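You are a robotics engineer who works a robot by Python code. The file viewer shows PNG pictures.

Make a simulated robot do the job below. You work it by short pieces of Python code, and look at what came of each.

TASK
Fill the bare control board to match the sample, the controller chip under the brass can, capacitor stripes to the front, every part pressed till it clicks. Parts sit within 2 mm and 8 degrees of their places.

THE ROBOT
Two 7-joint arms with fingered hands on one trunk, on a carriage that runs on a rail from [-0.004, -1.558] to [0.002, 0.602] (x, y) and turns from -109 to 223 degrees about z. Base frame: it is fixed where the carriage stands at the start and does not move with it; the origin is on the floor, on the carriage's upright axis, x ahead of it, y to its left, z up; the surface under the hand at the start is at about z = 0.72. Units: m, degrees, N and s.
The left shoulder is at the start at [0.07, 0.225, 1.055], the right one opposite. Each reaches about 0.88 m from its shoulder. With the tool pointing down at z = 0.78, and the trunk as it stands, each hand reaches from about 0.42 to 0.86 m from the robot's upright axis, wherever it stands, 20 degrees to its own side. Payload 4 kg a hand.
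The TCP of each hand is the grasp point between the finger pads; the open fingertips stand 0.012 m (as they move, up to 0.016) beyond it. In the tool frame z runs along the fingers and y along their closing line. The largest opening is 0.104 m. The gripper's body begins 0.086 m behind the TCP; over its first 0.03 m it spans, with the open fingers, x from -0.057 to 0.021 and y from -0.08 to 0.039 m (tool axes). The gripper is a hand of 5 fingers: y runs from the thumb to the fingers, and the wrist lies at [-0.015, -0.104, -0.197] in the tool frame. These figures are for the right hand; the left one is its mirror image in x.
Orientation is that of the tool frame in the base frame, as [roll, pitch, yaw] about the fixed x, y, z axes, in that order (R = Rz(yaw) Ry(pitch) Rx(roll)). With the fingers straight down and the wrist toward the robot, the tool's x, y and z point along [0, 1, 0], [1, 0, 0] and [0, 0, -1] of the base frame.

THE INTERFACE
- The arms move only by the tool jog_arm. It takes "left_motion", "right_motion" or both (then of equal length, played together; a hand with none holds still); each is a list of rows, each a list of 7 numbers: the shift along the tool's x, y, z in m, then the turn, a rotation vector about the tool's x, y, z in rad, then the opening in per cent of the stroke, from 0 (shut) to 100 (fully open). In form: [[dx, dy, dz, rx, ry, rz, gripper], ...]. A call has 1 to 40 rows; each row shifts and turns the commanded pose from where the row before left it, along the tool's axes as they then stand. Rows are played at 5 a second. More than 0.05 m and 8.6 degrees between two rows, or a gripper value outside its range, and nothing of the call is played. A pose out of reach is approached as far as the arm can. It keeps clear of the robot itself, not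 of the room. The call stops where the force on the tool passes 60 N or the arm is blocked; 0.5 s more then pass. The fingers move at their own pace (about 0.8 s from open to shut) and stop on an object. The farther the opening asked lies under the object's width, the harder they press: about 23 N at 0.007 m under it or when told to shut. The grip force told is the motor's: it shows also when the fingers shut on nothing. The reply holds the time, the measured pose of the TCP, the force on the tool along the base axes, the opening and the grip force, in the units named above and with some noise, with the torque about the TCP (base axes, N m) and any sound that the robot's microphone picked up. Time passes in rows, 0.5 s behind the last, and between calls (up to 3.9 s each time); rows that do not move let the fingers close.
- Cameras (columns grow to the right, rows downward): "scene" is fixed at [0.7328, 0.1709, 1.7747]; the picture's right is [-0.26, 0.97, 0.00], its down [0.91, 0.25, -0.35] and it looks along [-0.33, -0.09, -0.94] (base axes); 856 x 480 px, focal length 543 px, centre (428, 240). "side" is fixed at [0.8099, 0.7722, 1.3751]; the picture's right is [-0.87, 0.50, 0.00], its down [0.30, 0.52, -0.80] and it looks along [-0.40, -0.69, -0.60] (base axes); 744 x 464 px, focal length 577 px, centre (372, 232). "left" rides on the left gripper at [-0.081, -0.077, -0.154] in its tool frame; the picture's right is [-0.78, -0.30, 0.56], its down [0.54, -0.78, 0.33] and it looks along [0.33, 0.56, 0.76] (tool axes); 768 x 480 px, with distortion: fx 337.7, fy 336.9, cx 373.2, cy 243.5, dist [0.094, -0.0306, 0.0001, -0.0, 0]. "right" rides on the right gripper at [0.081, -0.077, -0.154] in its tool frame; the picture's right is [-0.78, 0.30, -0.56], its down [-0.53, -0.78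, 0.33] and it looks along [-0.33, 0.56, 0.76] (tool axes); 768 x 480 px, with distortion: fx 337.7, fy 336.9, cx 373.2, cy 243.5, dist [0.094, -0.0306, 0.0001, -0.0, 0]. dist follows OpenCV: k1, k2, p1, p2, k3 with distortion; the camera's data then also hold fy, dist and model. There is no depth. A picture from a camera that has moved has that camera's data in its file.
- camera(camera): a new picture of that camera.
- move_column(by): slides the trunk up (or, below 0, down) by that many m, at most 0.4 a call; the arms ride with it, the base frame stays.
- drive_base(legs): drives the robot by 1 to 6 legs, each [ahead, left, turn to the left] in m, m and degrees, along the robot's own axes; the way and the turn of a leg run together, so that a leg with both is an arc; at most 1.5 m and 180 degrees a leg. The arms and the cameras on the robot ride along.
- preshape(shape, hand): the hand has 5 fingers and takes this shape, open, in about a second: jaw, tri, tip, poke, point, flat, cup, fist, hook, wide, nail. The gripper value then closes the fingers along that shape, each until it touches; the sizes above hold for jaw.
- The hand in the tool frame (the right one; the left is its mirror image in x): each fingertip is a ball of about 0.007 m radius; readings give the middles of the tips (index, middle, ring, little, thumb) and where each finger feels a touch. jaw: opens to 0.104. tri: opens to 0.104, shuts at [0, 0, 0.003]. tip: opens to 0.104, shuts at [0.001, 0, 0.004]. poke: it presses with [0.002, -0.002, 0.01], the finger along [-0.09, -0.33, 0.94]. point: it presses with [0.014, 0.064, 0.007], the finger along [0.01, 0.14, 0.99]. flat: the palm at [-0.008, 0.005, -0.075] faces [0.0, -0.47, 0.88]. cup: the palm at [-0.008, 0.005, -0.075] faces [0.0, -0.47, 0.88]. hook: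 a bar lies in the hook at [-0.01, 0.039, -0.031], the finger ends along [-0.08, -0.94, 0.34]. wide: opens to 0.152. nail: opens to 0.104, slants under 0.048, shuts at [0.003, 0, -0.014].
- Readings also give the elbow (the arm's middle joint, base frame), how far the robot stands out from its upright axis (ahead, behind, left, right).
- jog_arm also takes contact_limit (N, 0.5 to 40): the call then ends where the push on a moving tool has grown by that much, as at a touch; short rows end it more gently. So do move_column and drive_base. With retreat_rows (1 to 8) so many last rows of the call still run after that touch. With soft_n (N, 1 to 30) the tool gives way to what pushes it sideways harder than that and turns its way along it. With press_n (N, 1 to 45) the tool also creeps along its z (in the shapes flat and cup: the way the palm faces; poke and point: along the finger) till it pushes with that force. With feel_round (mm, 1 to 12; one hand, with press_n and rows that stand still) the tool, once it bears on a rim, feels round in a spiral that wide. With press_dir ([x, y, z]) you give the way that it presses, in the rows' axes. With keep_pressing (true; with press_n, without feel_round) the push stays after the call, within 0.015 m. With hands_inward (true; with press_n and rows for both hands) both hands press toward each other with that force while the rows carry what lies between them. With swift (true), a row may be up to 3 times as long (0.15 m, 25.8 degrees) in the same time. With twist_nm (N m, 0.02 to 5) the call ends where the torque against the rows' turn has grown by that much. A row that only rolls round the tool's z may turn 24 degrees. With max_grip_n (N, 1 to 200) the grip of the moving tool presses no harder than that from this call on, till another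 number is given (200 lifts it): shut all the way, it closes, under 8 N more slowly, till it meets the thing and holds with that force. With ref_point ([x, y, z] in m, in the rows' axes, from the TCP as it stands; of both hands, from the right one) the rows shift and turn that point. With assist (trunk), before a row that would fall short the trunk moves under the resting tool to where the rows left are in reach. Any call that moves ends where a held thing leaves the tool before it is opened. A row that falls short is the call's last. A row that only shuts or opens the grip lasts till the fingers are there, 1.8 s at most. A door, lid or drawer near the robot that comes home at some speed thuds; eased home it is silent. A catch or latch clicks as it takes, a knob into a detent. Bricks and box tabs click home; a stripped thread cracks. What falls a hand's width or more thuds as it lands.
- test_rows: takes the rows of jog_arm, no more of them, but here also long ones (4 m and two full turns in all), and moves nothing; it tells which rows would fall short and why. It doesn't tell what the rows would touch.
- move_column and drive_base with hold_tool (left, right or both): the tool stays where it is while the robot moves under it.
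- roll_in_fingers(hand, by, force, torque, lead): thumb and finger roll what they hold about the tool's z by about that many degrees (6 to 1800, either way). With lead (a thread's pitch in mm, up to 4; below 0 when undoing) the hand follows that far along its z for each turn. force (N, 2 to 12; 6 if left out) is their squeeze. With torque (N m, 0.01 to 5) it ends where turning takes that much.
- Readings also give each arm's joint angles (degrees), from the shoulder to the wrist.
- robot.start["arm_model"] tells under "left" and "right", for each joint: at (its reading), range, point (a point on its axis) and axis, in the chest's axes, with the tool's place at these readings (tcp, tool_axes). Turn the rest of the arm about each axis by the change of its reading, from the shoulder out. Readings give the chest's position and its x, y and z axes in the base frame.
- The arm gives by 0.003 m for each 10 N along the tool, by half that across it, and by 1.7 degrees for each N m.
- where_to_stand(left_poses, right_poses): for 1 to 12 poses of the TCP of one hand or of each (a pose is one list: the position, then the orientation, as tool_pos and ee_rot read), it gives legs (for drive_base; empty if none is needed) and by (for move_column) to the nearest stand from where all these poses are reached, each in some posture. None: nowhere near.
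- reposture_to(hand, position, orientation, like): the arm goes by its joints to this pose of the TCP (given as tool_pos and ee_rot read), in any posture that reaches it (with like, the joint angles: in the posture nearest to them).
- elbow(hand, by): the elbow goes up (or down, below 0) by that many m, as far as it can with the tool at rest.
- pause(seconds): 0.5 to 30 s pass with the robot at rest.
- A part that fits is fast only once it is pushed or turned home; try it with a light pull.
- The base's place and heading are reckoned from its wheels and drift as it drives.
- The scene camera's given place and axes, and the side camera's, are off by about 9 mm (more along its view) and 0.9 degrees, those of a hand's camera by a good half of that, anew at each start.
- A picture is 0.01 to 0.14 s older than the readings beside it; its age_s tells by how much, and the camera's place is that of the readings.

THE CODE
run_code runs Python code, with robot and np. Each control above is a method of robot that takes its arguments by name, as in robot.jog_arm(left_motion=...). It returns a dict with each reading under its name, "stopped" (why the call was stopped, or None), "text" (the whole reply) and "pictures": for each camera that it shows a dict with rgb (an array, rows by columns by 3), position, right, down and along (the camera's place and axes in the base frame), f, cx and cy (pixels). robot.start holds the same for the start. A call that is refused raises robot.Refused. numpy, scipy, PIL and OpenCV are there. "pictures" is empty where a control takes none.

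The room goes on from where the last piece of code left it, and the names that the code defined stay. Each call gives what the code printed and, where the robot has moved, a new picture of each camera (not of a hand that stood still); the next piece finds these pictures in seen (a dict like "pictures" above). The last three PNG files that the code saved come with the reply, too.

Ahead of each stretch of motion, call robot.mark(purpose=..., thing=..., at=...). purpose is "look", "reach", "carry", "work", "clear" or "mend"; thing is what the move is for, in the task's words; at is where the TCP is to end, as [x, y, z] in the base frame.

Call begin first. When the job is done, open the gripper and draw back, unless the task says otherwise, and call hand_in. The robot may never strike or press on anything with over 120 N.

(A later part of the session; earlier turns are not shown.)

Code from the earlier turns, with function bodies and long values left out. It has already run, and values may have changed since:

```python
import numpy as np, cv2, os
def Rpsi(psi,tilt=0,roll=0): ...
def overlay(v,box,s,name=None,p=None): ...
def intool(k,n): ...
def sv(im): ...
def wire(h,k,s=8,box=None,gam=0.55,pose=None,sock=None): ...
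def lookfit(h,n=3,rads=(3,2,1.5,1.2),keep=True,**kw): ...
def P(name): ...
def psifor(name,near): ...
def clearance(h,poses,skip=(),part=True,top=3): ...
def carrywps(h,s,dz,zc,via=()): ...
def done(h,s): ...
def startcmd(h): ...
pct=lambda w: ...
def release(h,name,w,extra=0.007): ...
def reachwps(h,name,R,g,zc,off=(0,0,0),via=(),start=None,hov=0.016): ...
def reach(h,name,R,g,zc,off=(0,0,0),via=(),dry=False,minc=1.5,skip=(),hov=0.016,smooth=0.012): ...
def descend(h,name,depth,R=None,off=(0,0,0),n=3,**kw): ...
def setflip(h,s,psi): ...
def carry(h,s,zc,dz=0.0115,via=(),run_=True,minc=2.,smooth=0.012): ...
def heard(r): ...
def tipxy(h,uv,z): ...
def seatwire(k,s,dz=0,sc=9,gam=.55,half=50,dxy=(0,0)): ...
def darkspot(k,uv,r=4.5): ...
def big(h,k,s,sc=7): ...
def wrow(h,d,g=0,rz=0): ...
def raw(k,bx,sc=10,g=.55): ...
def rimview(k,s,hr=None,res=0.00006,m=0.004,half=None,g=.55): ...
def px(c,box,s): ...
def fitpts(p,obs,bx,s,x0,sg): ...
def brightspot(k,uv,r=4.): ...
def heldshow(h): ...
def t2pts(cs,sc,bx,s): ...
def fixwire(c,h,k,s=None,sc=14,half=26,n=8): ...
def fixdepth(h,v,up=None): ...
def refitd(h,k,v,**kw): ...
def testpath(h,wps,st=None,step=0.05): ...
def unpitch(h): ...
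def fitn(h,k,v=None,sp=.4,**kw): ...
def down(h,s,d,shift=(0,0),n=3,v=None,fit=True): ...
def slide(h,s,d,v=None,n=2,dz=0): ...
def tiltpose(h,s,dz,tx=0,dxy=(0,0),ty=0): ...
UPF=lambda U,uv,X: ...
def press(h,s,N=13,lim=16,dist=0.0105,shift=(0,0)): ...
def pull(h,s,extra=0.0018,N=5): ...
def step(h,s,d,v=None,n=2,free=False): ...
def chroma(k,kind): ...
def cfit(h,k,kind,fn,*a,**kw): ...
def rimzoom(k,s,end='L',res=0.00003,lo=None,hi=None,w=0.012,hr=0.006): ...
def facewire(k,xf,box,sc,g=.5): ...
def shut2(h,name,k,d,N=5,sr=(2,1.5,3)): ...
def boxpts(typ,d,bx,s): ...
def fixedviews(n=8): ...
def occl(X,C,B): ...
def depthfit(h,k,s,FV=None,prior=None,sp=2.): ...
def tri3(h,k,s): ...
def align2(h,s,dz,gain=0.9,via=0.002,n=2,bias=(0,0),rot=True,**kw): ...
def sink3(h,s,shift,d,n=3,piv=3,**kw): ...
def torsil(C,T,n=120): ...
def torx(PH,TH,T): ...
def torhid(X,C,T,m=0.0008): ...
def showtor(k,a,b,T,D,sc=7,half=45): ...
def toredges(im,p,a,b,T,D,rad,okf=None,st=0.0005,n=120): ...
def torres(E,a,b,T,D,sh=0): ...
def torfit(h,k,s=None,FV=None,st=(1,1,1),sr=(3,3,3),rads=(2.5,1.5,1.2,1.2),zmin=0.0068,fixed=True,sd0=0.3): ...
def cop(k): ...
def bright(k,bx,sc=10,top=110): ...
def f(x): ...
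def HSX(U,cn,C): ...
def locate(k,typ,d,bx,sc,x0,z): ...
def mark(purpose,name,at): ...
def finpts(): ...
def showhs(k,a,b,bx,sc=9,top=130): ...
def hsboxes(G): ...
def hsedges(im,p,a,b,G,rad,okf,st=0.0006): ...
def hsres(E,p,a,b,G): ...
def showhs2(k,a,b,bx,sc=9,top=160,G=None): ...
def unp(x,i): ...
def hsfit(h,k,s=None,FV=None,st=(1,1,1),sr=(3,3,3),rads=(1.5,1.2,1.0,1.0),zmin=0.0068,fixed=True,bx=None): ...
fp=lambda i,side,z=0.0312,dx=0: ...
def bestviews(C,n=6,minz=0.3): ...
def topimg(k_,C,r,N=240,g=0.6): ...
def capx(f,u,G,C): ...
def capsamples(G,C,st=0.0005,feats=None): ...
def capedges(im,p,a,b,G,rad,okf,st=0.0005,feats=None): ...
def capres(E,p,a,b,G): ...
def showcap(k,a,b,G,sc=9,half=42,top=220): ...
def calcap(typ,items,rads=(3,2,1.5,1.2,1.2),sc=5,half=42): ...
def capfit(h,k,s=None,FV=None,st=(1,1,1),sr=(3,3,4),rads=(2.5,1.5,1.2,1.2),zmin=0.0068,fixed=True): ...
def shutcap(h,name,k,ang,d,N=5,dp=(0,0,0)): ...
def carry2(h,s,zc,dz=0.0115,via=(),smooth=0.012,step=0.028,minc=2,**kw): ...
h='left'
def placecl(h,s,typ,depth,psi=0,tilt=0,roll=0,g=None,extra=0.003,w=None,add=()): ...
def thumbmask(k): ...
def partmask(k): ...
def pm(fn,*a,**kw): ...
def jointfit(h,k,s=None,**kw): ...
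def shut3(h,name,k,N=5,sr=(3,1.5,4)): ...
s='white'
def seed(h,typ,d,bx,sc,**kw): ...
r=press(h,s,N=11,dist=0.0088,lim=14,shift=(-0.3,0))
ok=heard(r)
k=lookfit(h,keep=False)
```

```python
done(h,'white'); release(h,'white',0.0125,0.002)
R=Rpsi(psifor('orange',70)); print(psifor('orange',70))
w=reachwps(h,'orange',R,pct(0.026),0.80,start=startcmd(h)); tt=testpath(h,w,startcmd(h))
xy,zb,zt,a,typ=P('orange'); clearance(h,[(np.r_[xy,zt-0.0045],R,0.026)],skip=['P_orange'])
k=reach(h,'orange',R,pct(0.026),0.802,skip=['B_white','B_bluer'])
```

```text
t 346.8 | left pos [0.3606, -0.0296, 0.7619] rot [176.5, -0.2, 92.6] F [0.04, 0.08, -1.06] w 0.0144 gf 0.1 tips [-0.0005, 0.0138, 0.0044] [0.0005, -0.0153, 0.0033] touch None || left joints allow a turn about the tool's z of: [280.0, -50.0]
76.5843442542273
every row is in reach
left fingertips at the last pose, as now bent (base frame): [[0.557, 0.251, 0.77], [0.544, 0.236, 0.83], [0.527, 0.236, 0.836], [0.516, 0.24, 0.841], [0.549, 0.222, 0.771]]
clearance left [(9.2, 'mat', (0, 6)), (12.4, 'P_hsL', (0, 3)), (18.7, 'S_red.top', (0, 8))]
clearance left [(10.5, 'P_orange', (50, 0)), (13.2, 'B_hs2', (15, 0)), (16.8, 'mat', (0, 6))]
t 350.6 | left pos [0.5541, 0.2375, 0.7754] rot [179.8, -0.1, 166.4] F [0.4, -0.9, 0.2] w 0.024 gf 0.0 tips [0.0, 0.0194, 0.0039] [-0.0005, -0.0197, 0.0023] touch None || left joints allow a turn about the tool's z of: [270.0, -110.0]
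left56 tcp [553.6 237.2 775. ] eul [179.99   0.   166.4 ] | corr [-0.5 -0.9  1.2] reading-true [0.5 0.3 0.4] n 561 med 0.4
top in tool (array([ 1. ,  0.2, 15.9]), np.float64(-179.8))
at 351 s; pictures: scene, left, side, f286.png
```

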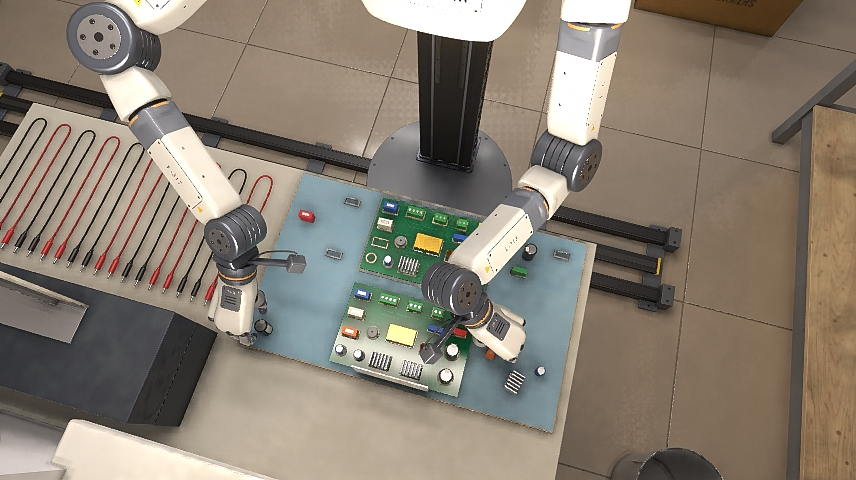

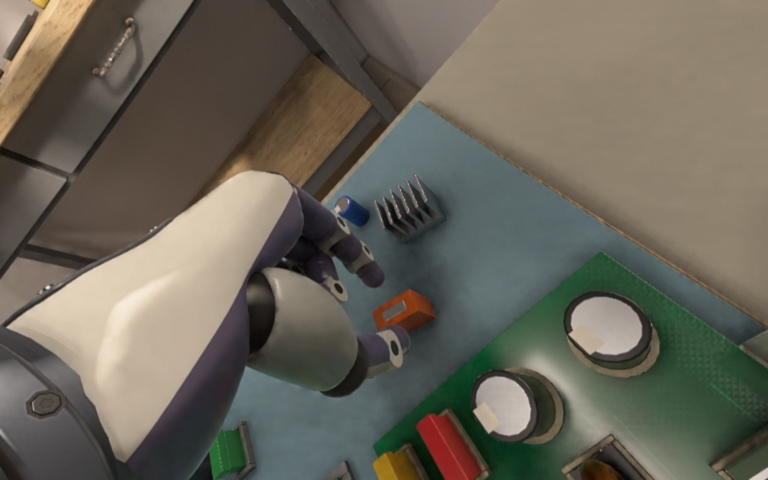

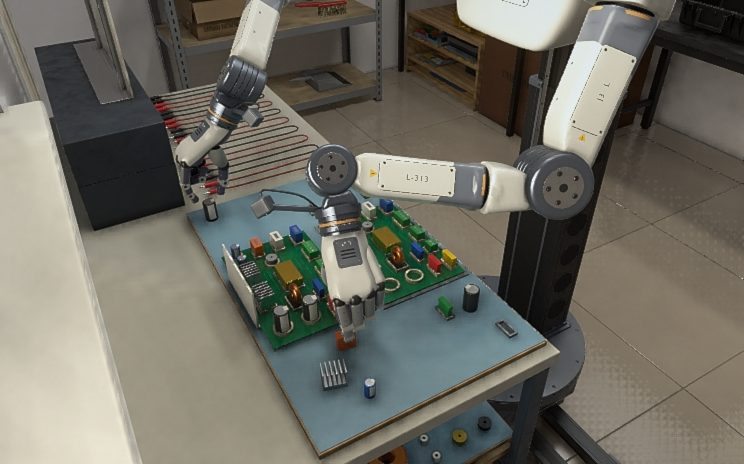

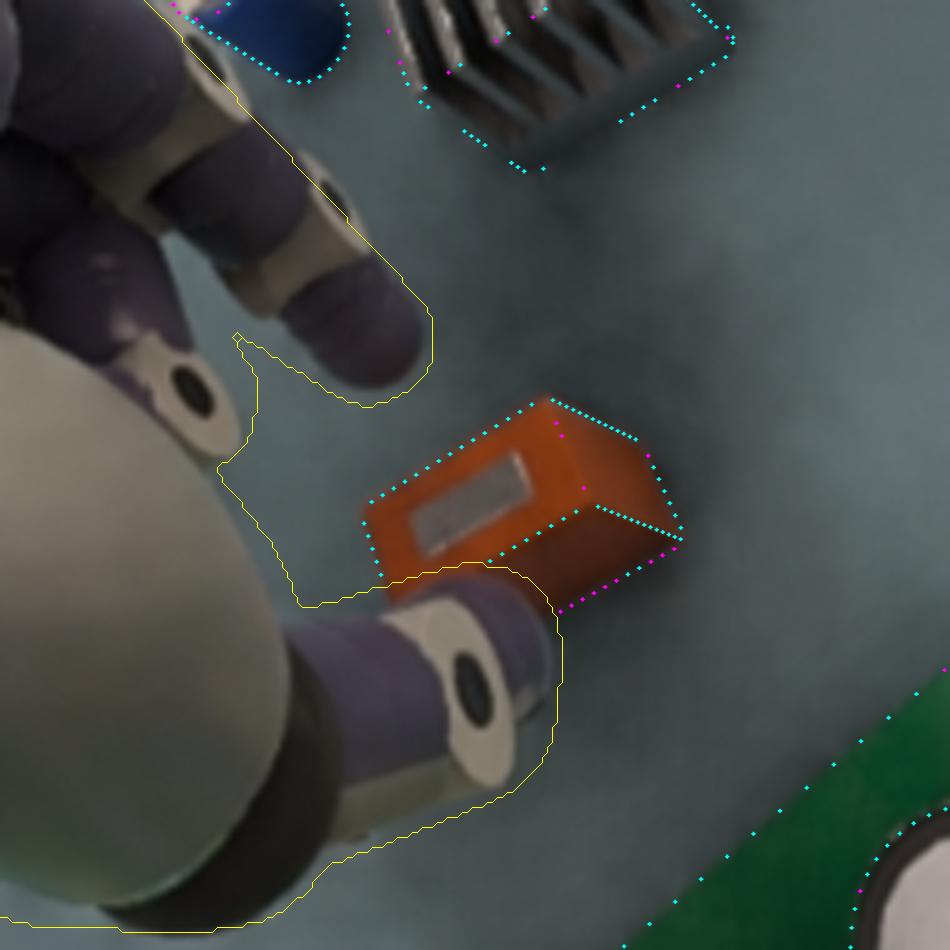

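```python
R=Rpsi(psifor('orange',70))
descend(h,'orange',0.008,R=R,off=-0.0007*R[:,1],contact_limit=2)
k=lookfit(h); print(intool(k,'P_orange')); sv(overlay(k,(340,255,450,355),8))
```

```text
clearance left [(9.2, 'mat', (50, 6)), (13.1, 'P_hsL', (50, 3)), (18.1, 'S_red.top', (50, 8))]
t 351.8 | left pos [0.552, 0.2361, 0.7542] rot [179.8, -0.2, 166.4] F [0.5, 0.1, -0.5] w 0.024 gf 0.0 tips [0.0, 0.0194, 0.0039] [-0.0005, -0.0197, 0.0023] touch None || left joints allow a turn about the tool's z of: [260.0, -100.0]
left57 tcp [552.4 236.4 753.9] eul [1.7996e+02 8.0000e-02 1.6636e+02] | corr [-0.3 -0.6  0.2] reading-true [-0.4 -0.3  0.3] n 557 med 0.36
(array([ 0. ,  1.3, -5.3]), np.float64(-179.9))
at 352 s; pictures: scene, left, side, f287.png
```

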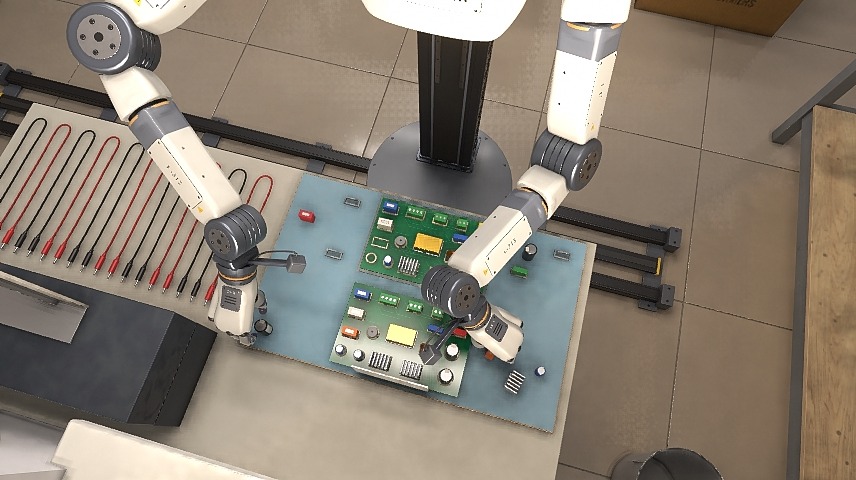

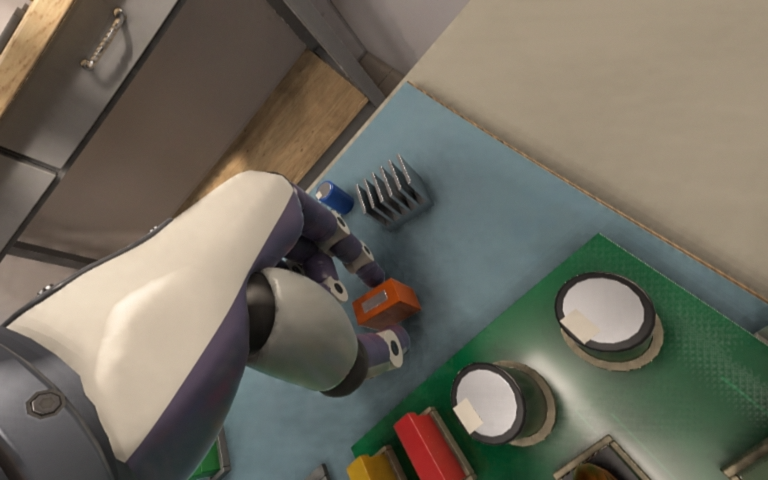

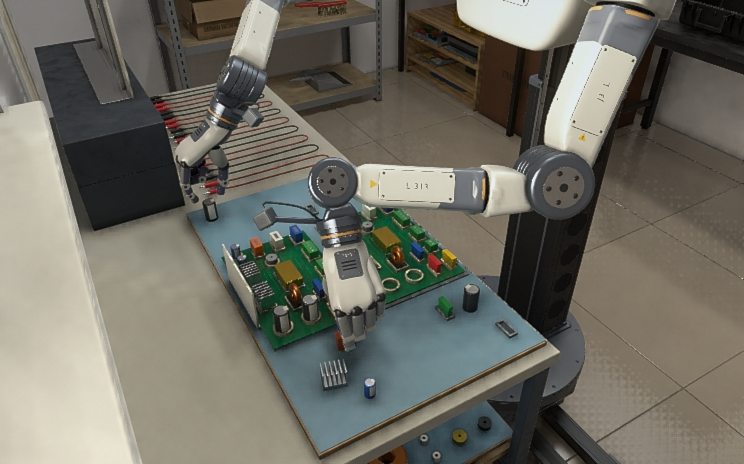

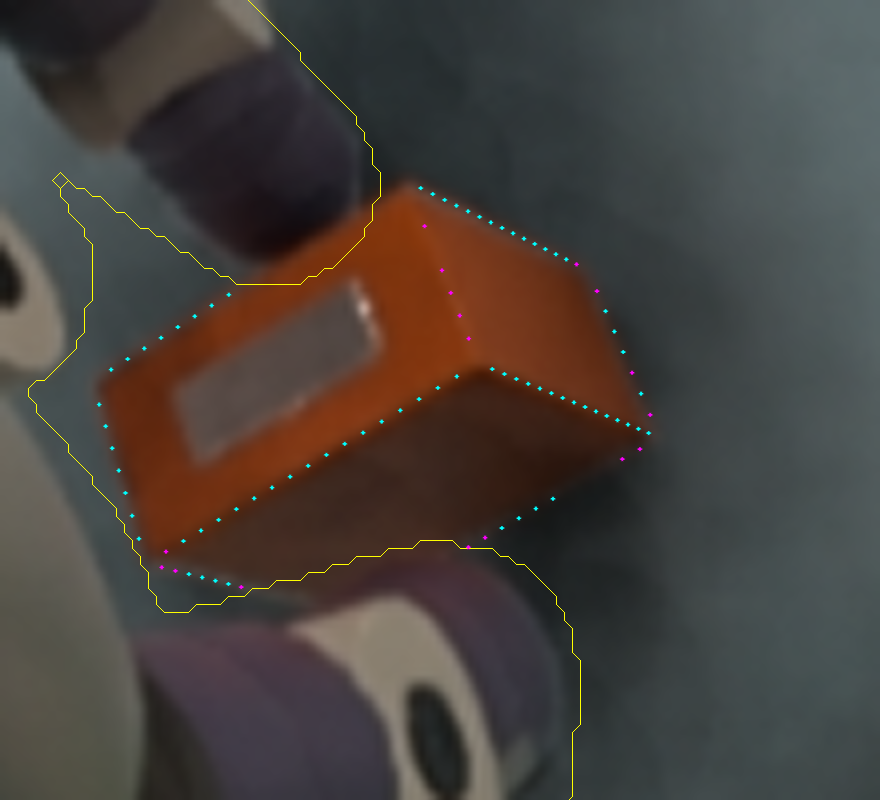

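```python
k=shut3(h,'orange',k,6.5); s='orange'; setflip(h,s,0); carry(h,s,0.808,run_=False); testpath(h,carrywps(h,s,0.012,0.808))
```

```text
held orange bottom [ 0.05  1.25 20.58] turned since grasp (part axes) [0. 0. 0.]
t 352.9 | left pos [0.5521, 0.236, 0.7543] rot [179.8, -0.1, 166.4] F [-0.14, -0.21, 0.4] w 0.0096 gf 6.8 tips [-0.0011, 0.0123, 0.0042] [-0.0001, -0.0129, 0.0032] touch [[-0.0002, 0.0064, 0.0044], None, None, None, [-0.0003, -0.0073, 0.003]] || left joints allow a turn about the tool's z of: [260.0, -100.0]
left58 tcp [552.5 236.4 754. ] eul [1.7999e+02 1.2000e-01 1.6637e+02] | corr [-0.3 -0.7  0.2] reading-true [-0.4 -0.4  0.3] n 474 med 0.42
heldfit d [ 0.14 -0.76  0.03] [ 0.6 -0.2  0.2] sd [0.11 0.13 0.2 ] [0.4 0.4 0.4] n 124 med 0.2
held orange bottom [ 0.13  0.32 20.62] turned since grasp (part axes) [ 0.6  0.2 -0.2]
flip 0 psi at socket -0.0
clearance left [(10.2, 'B_white', (48, 6)), (12.2, 'B_hs2', (30, 32)), (15.3, 'S_red.top', (10, 29))]
NOT RUN
every row is in reach
left fingertips at the last pose, as now bent (base frame): [[0.413, -0.031, 0.769], [0.397, -0.021, 0.821], [0.394, -0.005, 0.829], [0.393, 0.006, 0.836], [0.388, -0.03, 0.769]]
at 353 s; pictures: scene, left, side, f288.png
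```

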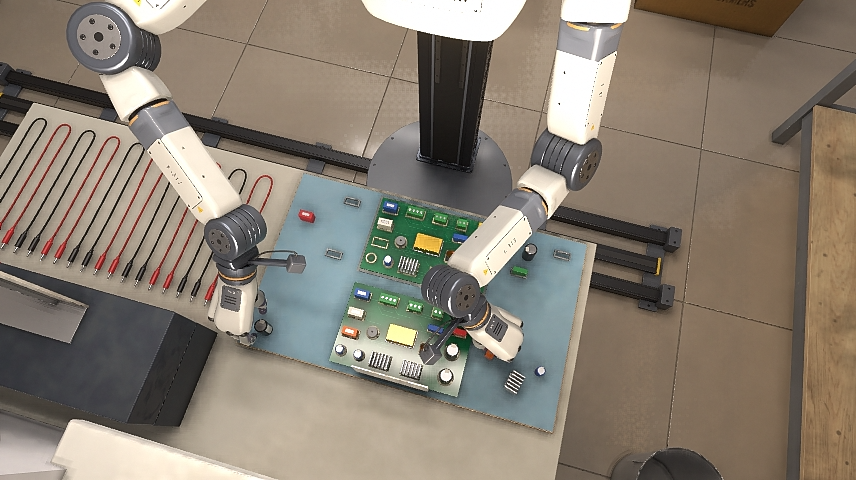

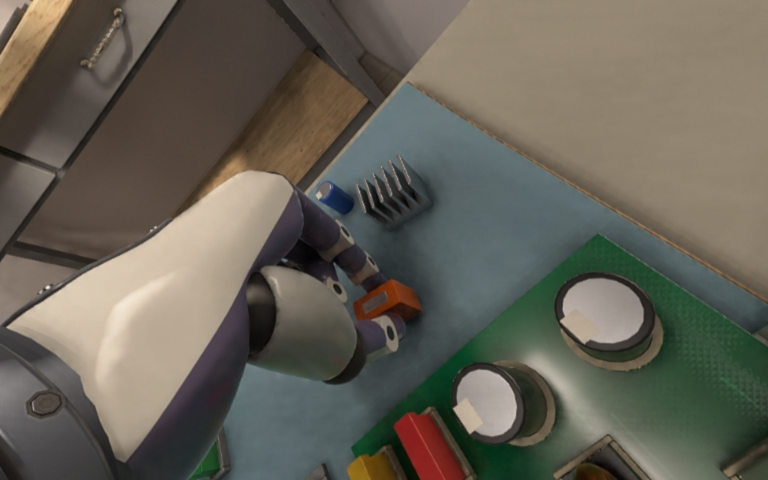

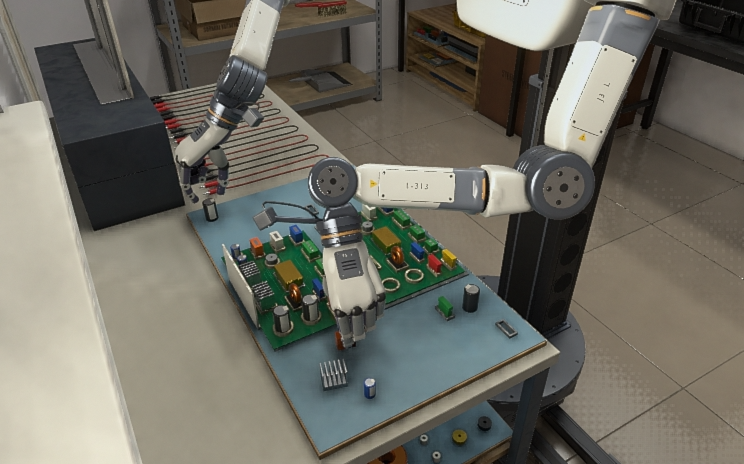

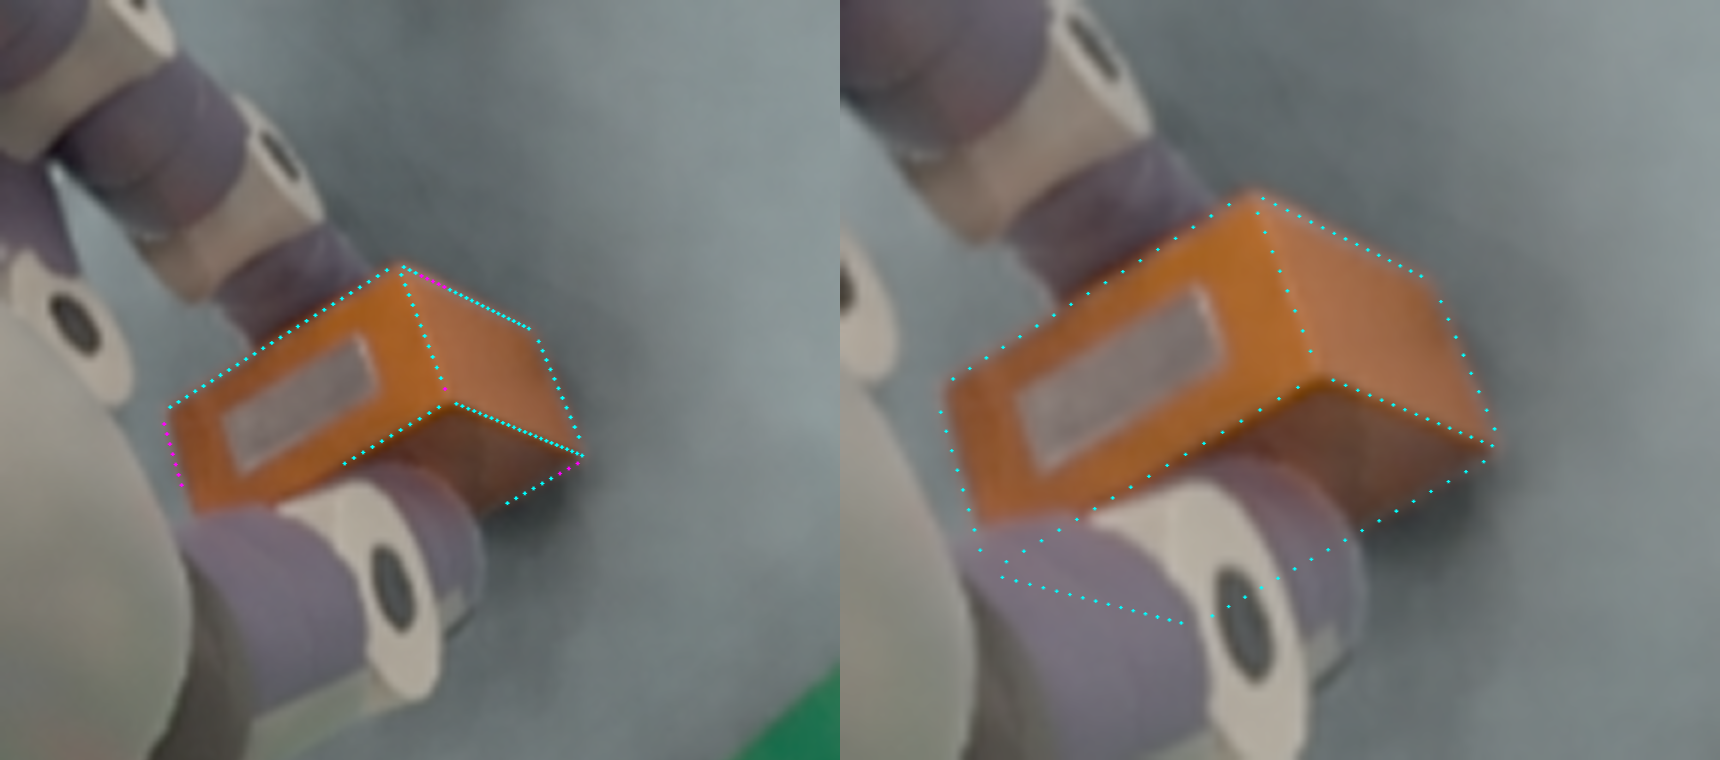

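```python
k=carry2(h,s,0.808,dz=0.0135,step=0.026,st=(1,1,.3),wf=0.3); sv(np.hstack([wire(h,k,8),cv2.resize(raw(k,(385,275,440,323),16),(871,760))]))
```

```text
clearance left [(10.7, 'B_white', (48, 6)), (12.2, 'B_hs2', (30, 32)), (15.3, 'S_red.top', (10, 29))]
end eul [ 1.794e+02 -1.000e-01  9.000e+01]
t 357.1 | left pos [0.3998, -0.0292, 0.7727] rot [179.6, -0.3, 90.2] F [0.52, -0.85, -0.16] w 0.0086 gf 6.8 tips [-0.0011, 0.0123, 0.0042] [-0.0001, -0.0129, 0.0032] touch [[-0.0014, 0.0066, 0.0042], None, None, None, [0.0004, -0.0071, 0.0027]] || left joints allow a turn about the tool's z of: [260.0, -40.0]
left59 tcp [400.1 -29.4 773. ] eul [179.62  -0.24  90.15] | corr [ 0.2 -0.7 -0. ] reading-true [-0.3  0.2 -0.3] n 1063 med 0.24
joint d [-0.6   0.14 -0.03] [-0.2  0.5 -0.6] shrink -0.15 sd [0.16 0.16 0.29] [0.4 0.4 0.4] {'h': (122, 0.17), 'side': (48, 0.45)} V 20.57
>> orange: bottom - socket (mm) [ 0.52 -0.39 11.71] rot [ 0.7 -0.   0.8]
at 357 s; pictures: scene, left, side, f289.png, f290.png
```

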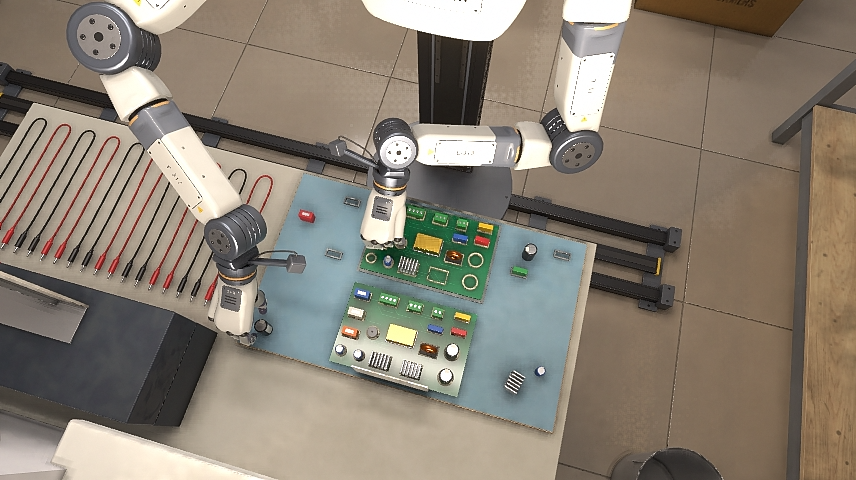

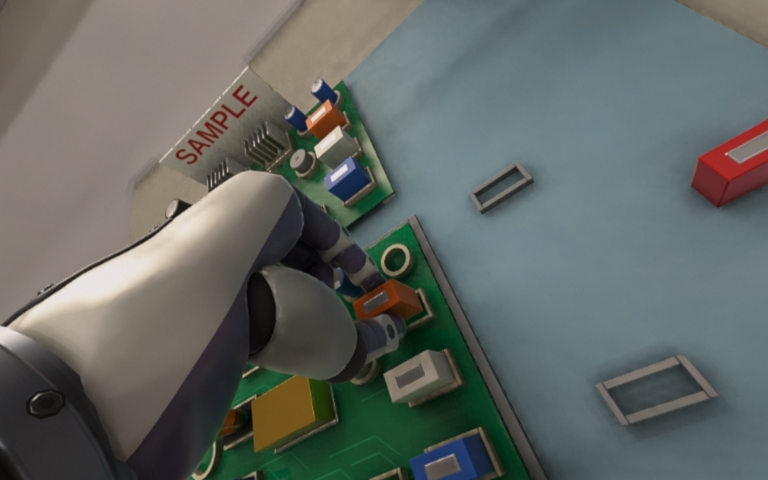

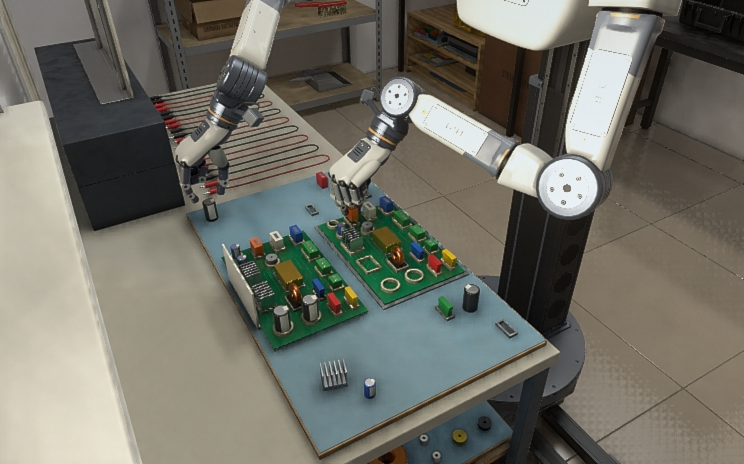

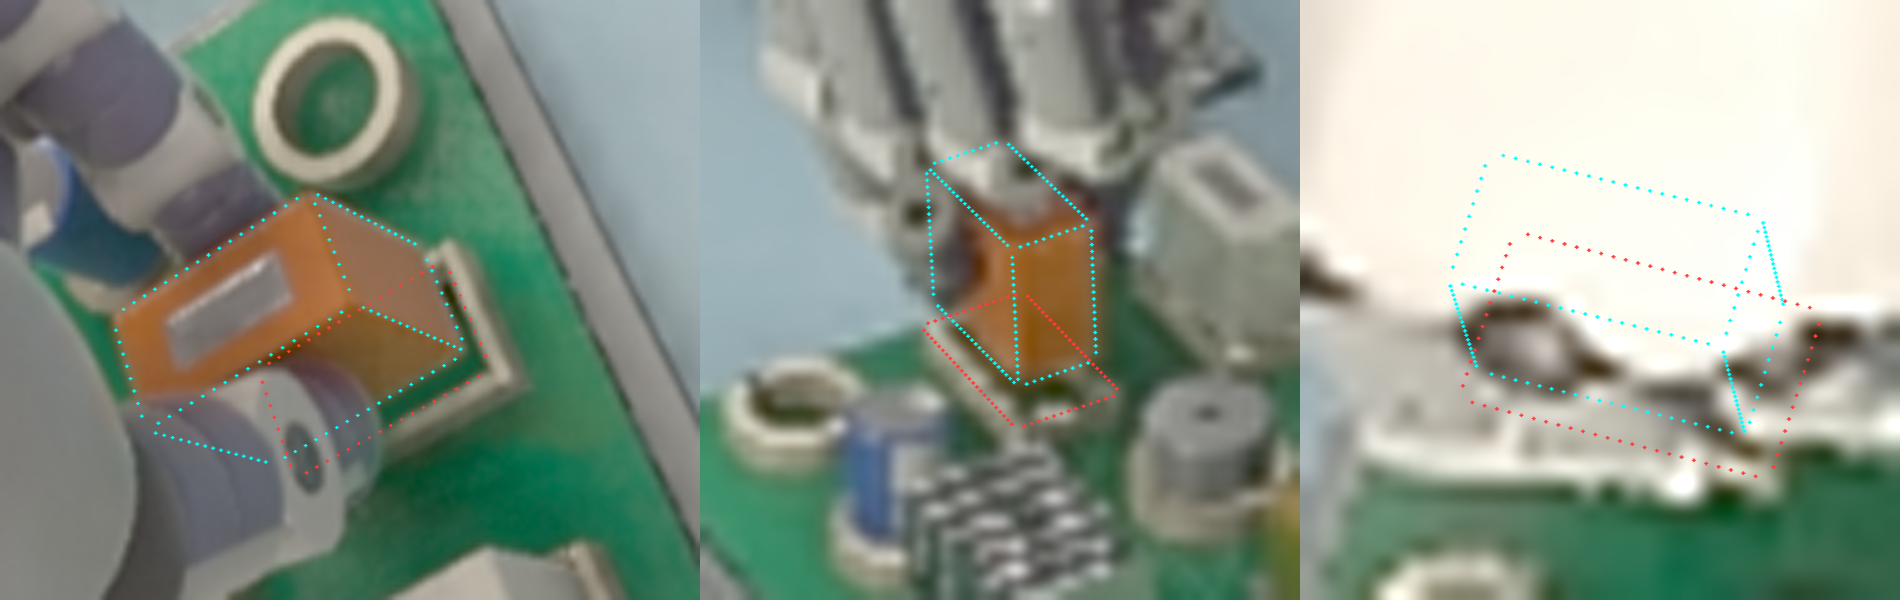

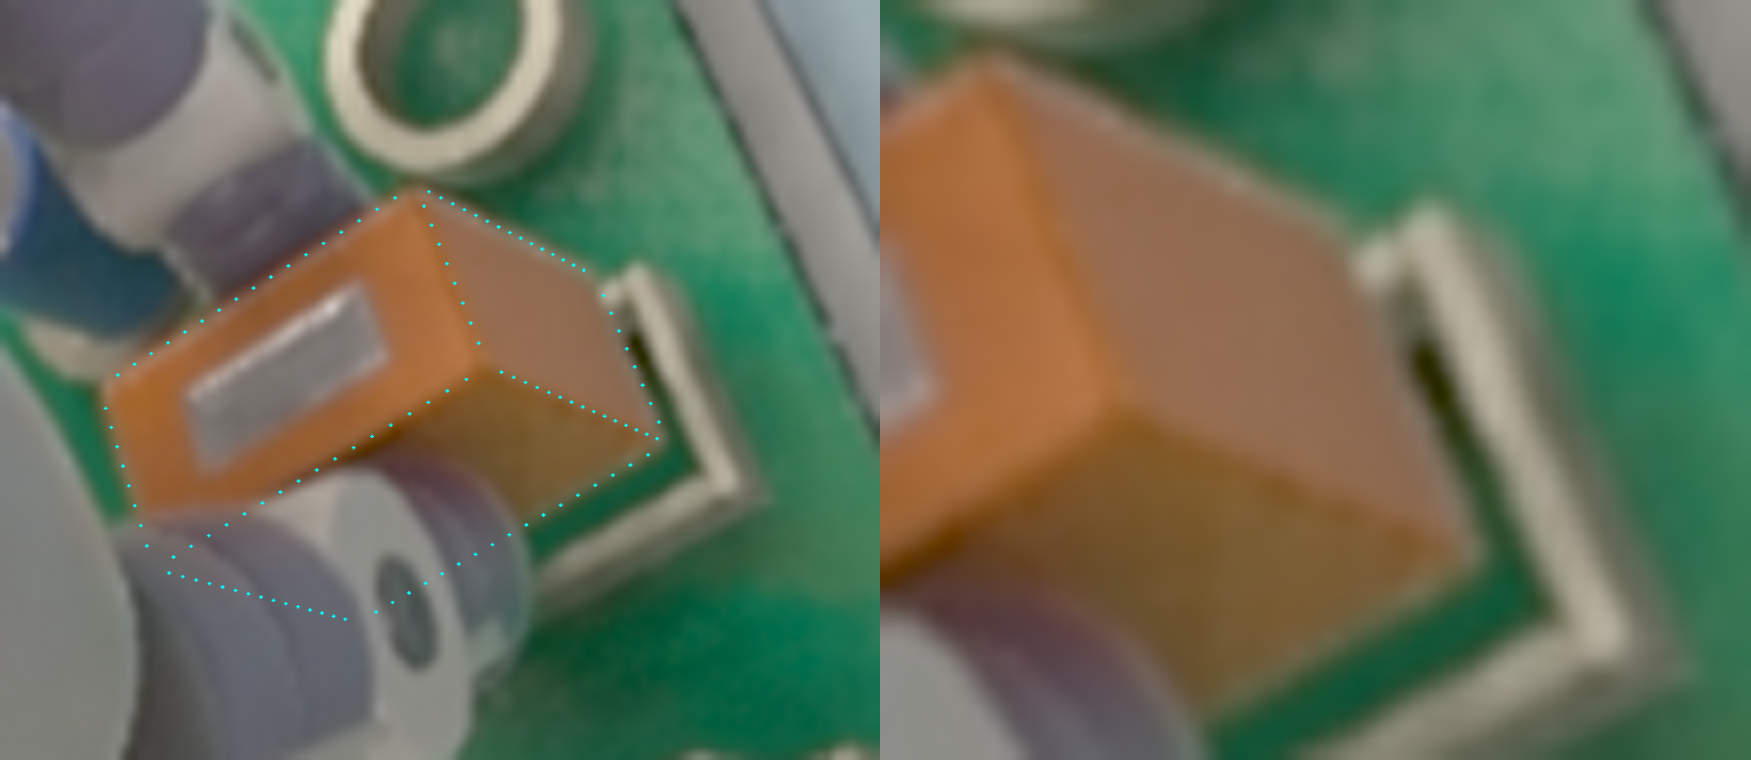

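```python
k=align2(h,s,0.0071,st=(.4,.4,.1),sr=(1.5,1.5,1.5),wf=0.2,rads=(1.5,1.2,1.2),zmin=0.005,gain=1.0,bias=(0.2,0.15)); sv(np.hstack([wire(h,k,8),cv2.resize(raw(k,(385,275,440,323),16),(871,760))]))
```

```text
t 358.0 | left pos [0.4001, -0.0291, 0.768] rot [179.5, 0.1, 89.6] F [-0.23, -0.15, -0.43] w 0.0086 gf 6.4 tips [-0.0011, 0.0123, 0.0042] [-0.0001, -0.0129, 0.0032] touch [[-0.0011, 0.0073, 0.0044], None, None, None, [0.0007, -0.0072, 0.0033]] || left joints allow a turn about the tool's z of: [260.0, -50.0]
left60 tcp [399.9 -29.  769.1] eul [179.5    0.2   89.66] | corr [ 1.5  0.1 -0.4] reading-true [ 0.2 -0.1 -1.1] n 1049 med 0.27
joint d [-0.22  0.07  0.  ] [-0.1 -1.1  0.8] shrink -0.08 sd [0.11 0.09 0.1 ] [0.4 0.4 0.4] {'h': (123, 0.14), 'side': (49, 0.61)} V 20.58
>> orange: bottom - socket (mm) [ 0.43 -0.78  7.81] rot [-0.9 -0.2 -0.5]
at 358 s; pictures: scene, left, side, f291.png, f292.png
```

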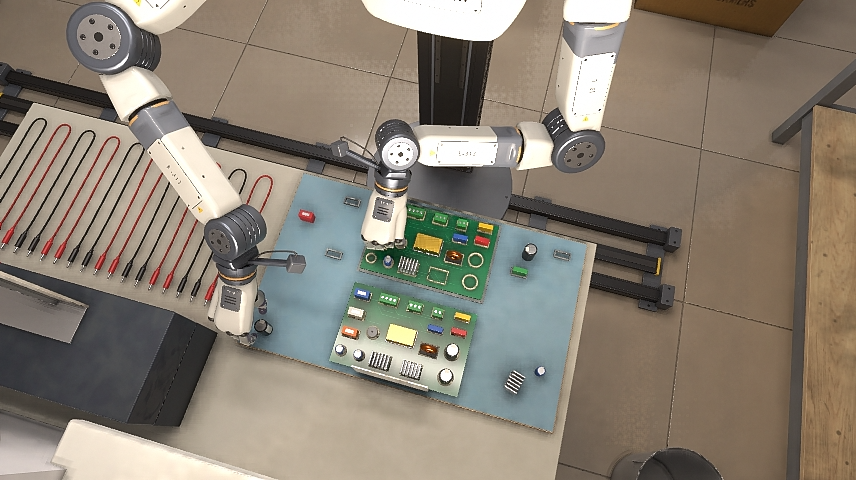

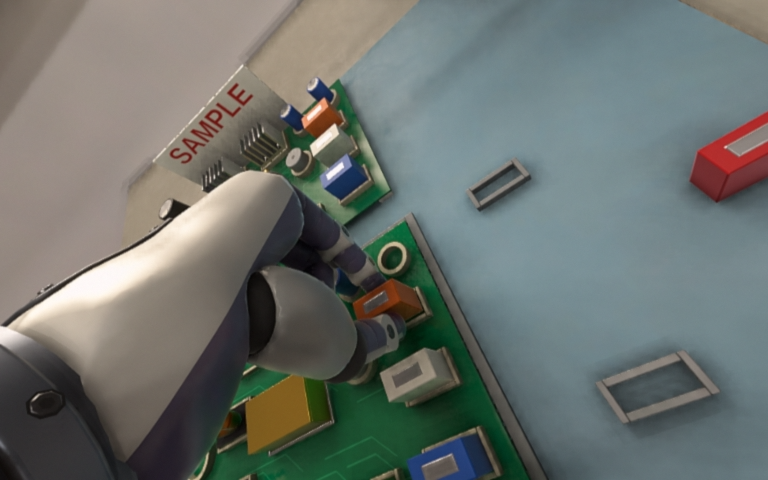

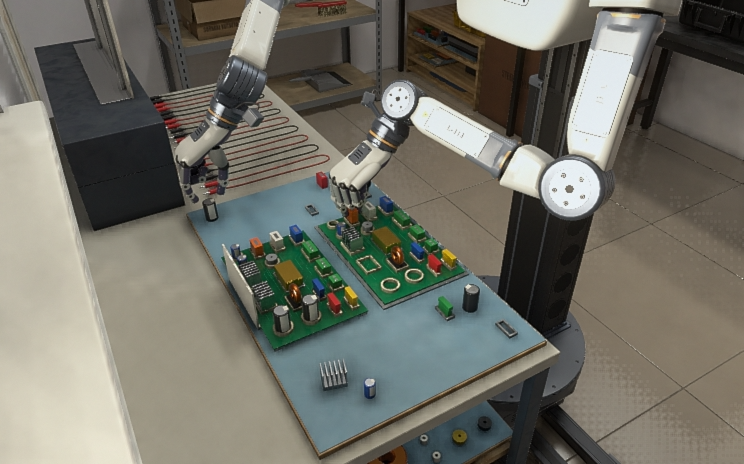

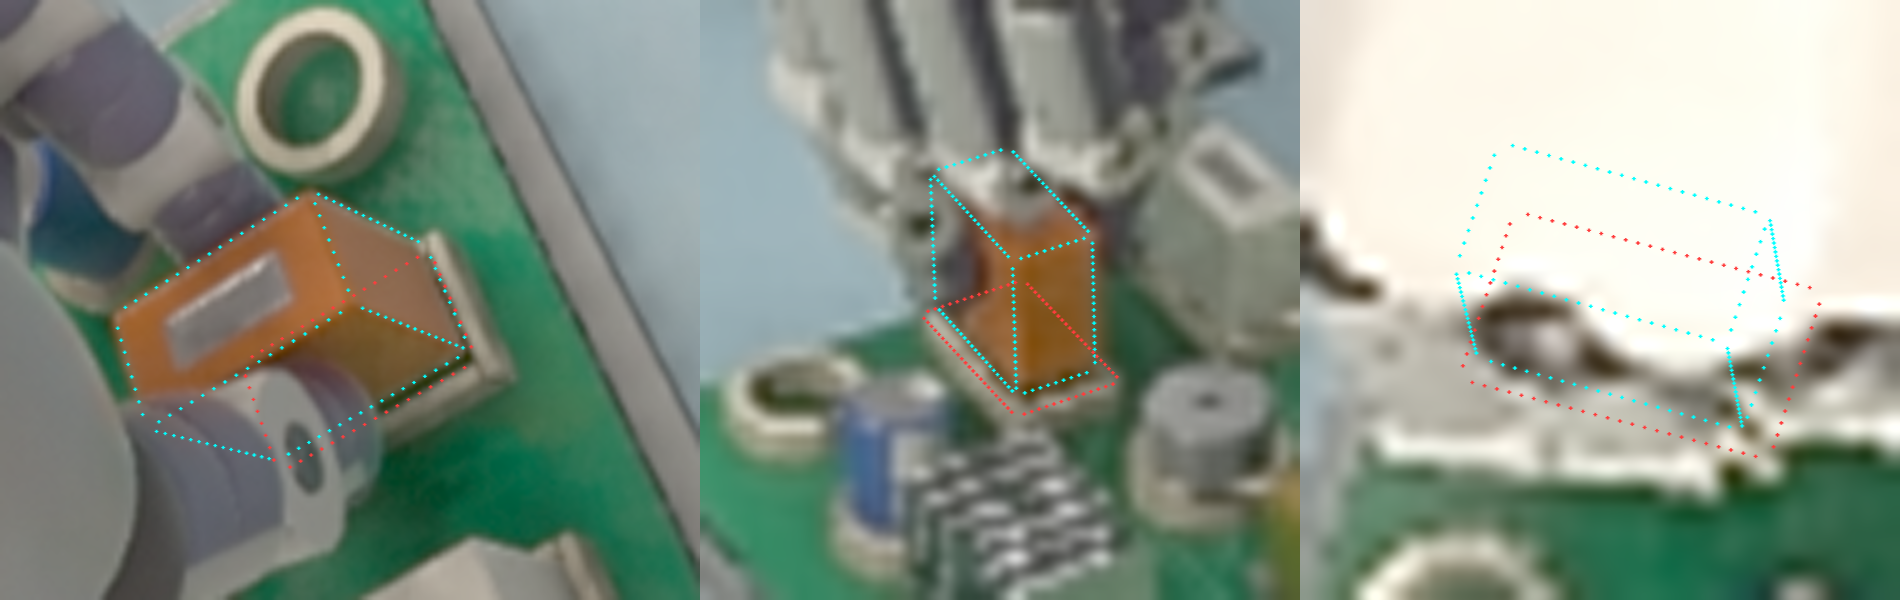

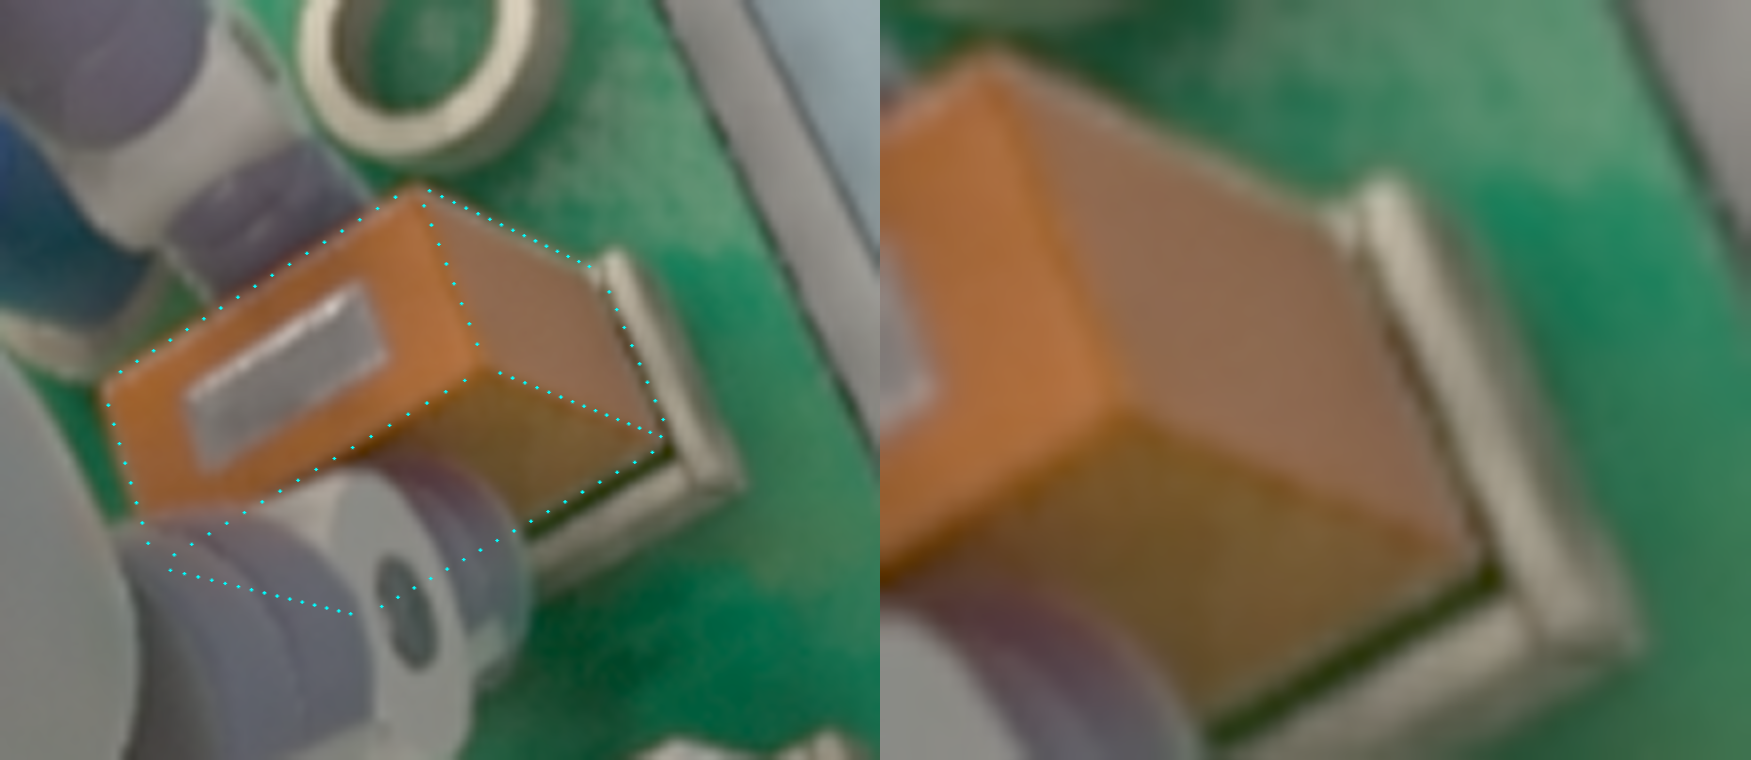

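```python
k=sink3(h,s,(-0.15,0.7),4.4,st=(.4,.4,.15),sr=(1.5,3,1.5),wf=0.2,rads=(1.5,1.2,1.2)); sv(np.hstack([wire(h,k,8),cv2.resize(raw(k,(385,275,440,323),16),(871,760))]))
```

```text
t 359.5 | left pos [0.4006, -0.0284, 0.7643] rot [179.5, 0.1, 89.6] F [-0.27, 0.07, -0.03] w 0.0086 gf 6.2 tips [-0.0011, 0.0123, 0.0042] [-0.0001, -0.0129, 0.0032] touch [[-0.0007, 0.0068, 0.0042], None, None, None, [-0.0005, -0.0074, 0.0026]] || left joints allow a turn about the tool's z of: [260.0, -50.0]
left61 tcp [399.8 -28.2 764.3] eul [179.48   0.24  89.65] | corr [ 0.2 -0.2  0.5] reading-true [ 0.8 -0.2 -0. ] n 1042 med 0.26
joint d [ 0.07 -0.1  -0.01] [ 0.5  0.5 -0.4] shrink -0.12 sd [0.14 0.17 0.15] [0.8 0.7 0.5] {'h': (94, 0.13), 'side': (26, 0.35)} V 20.57
>> orange: bottom - socket (mm) [0.07 0.24 3.07] rot [-0.5  0.3 -0.1]
at 360 s; pictures: scene, left, side, f293.png, f294.png
```

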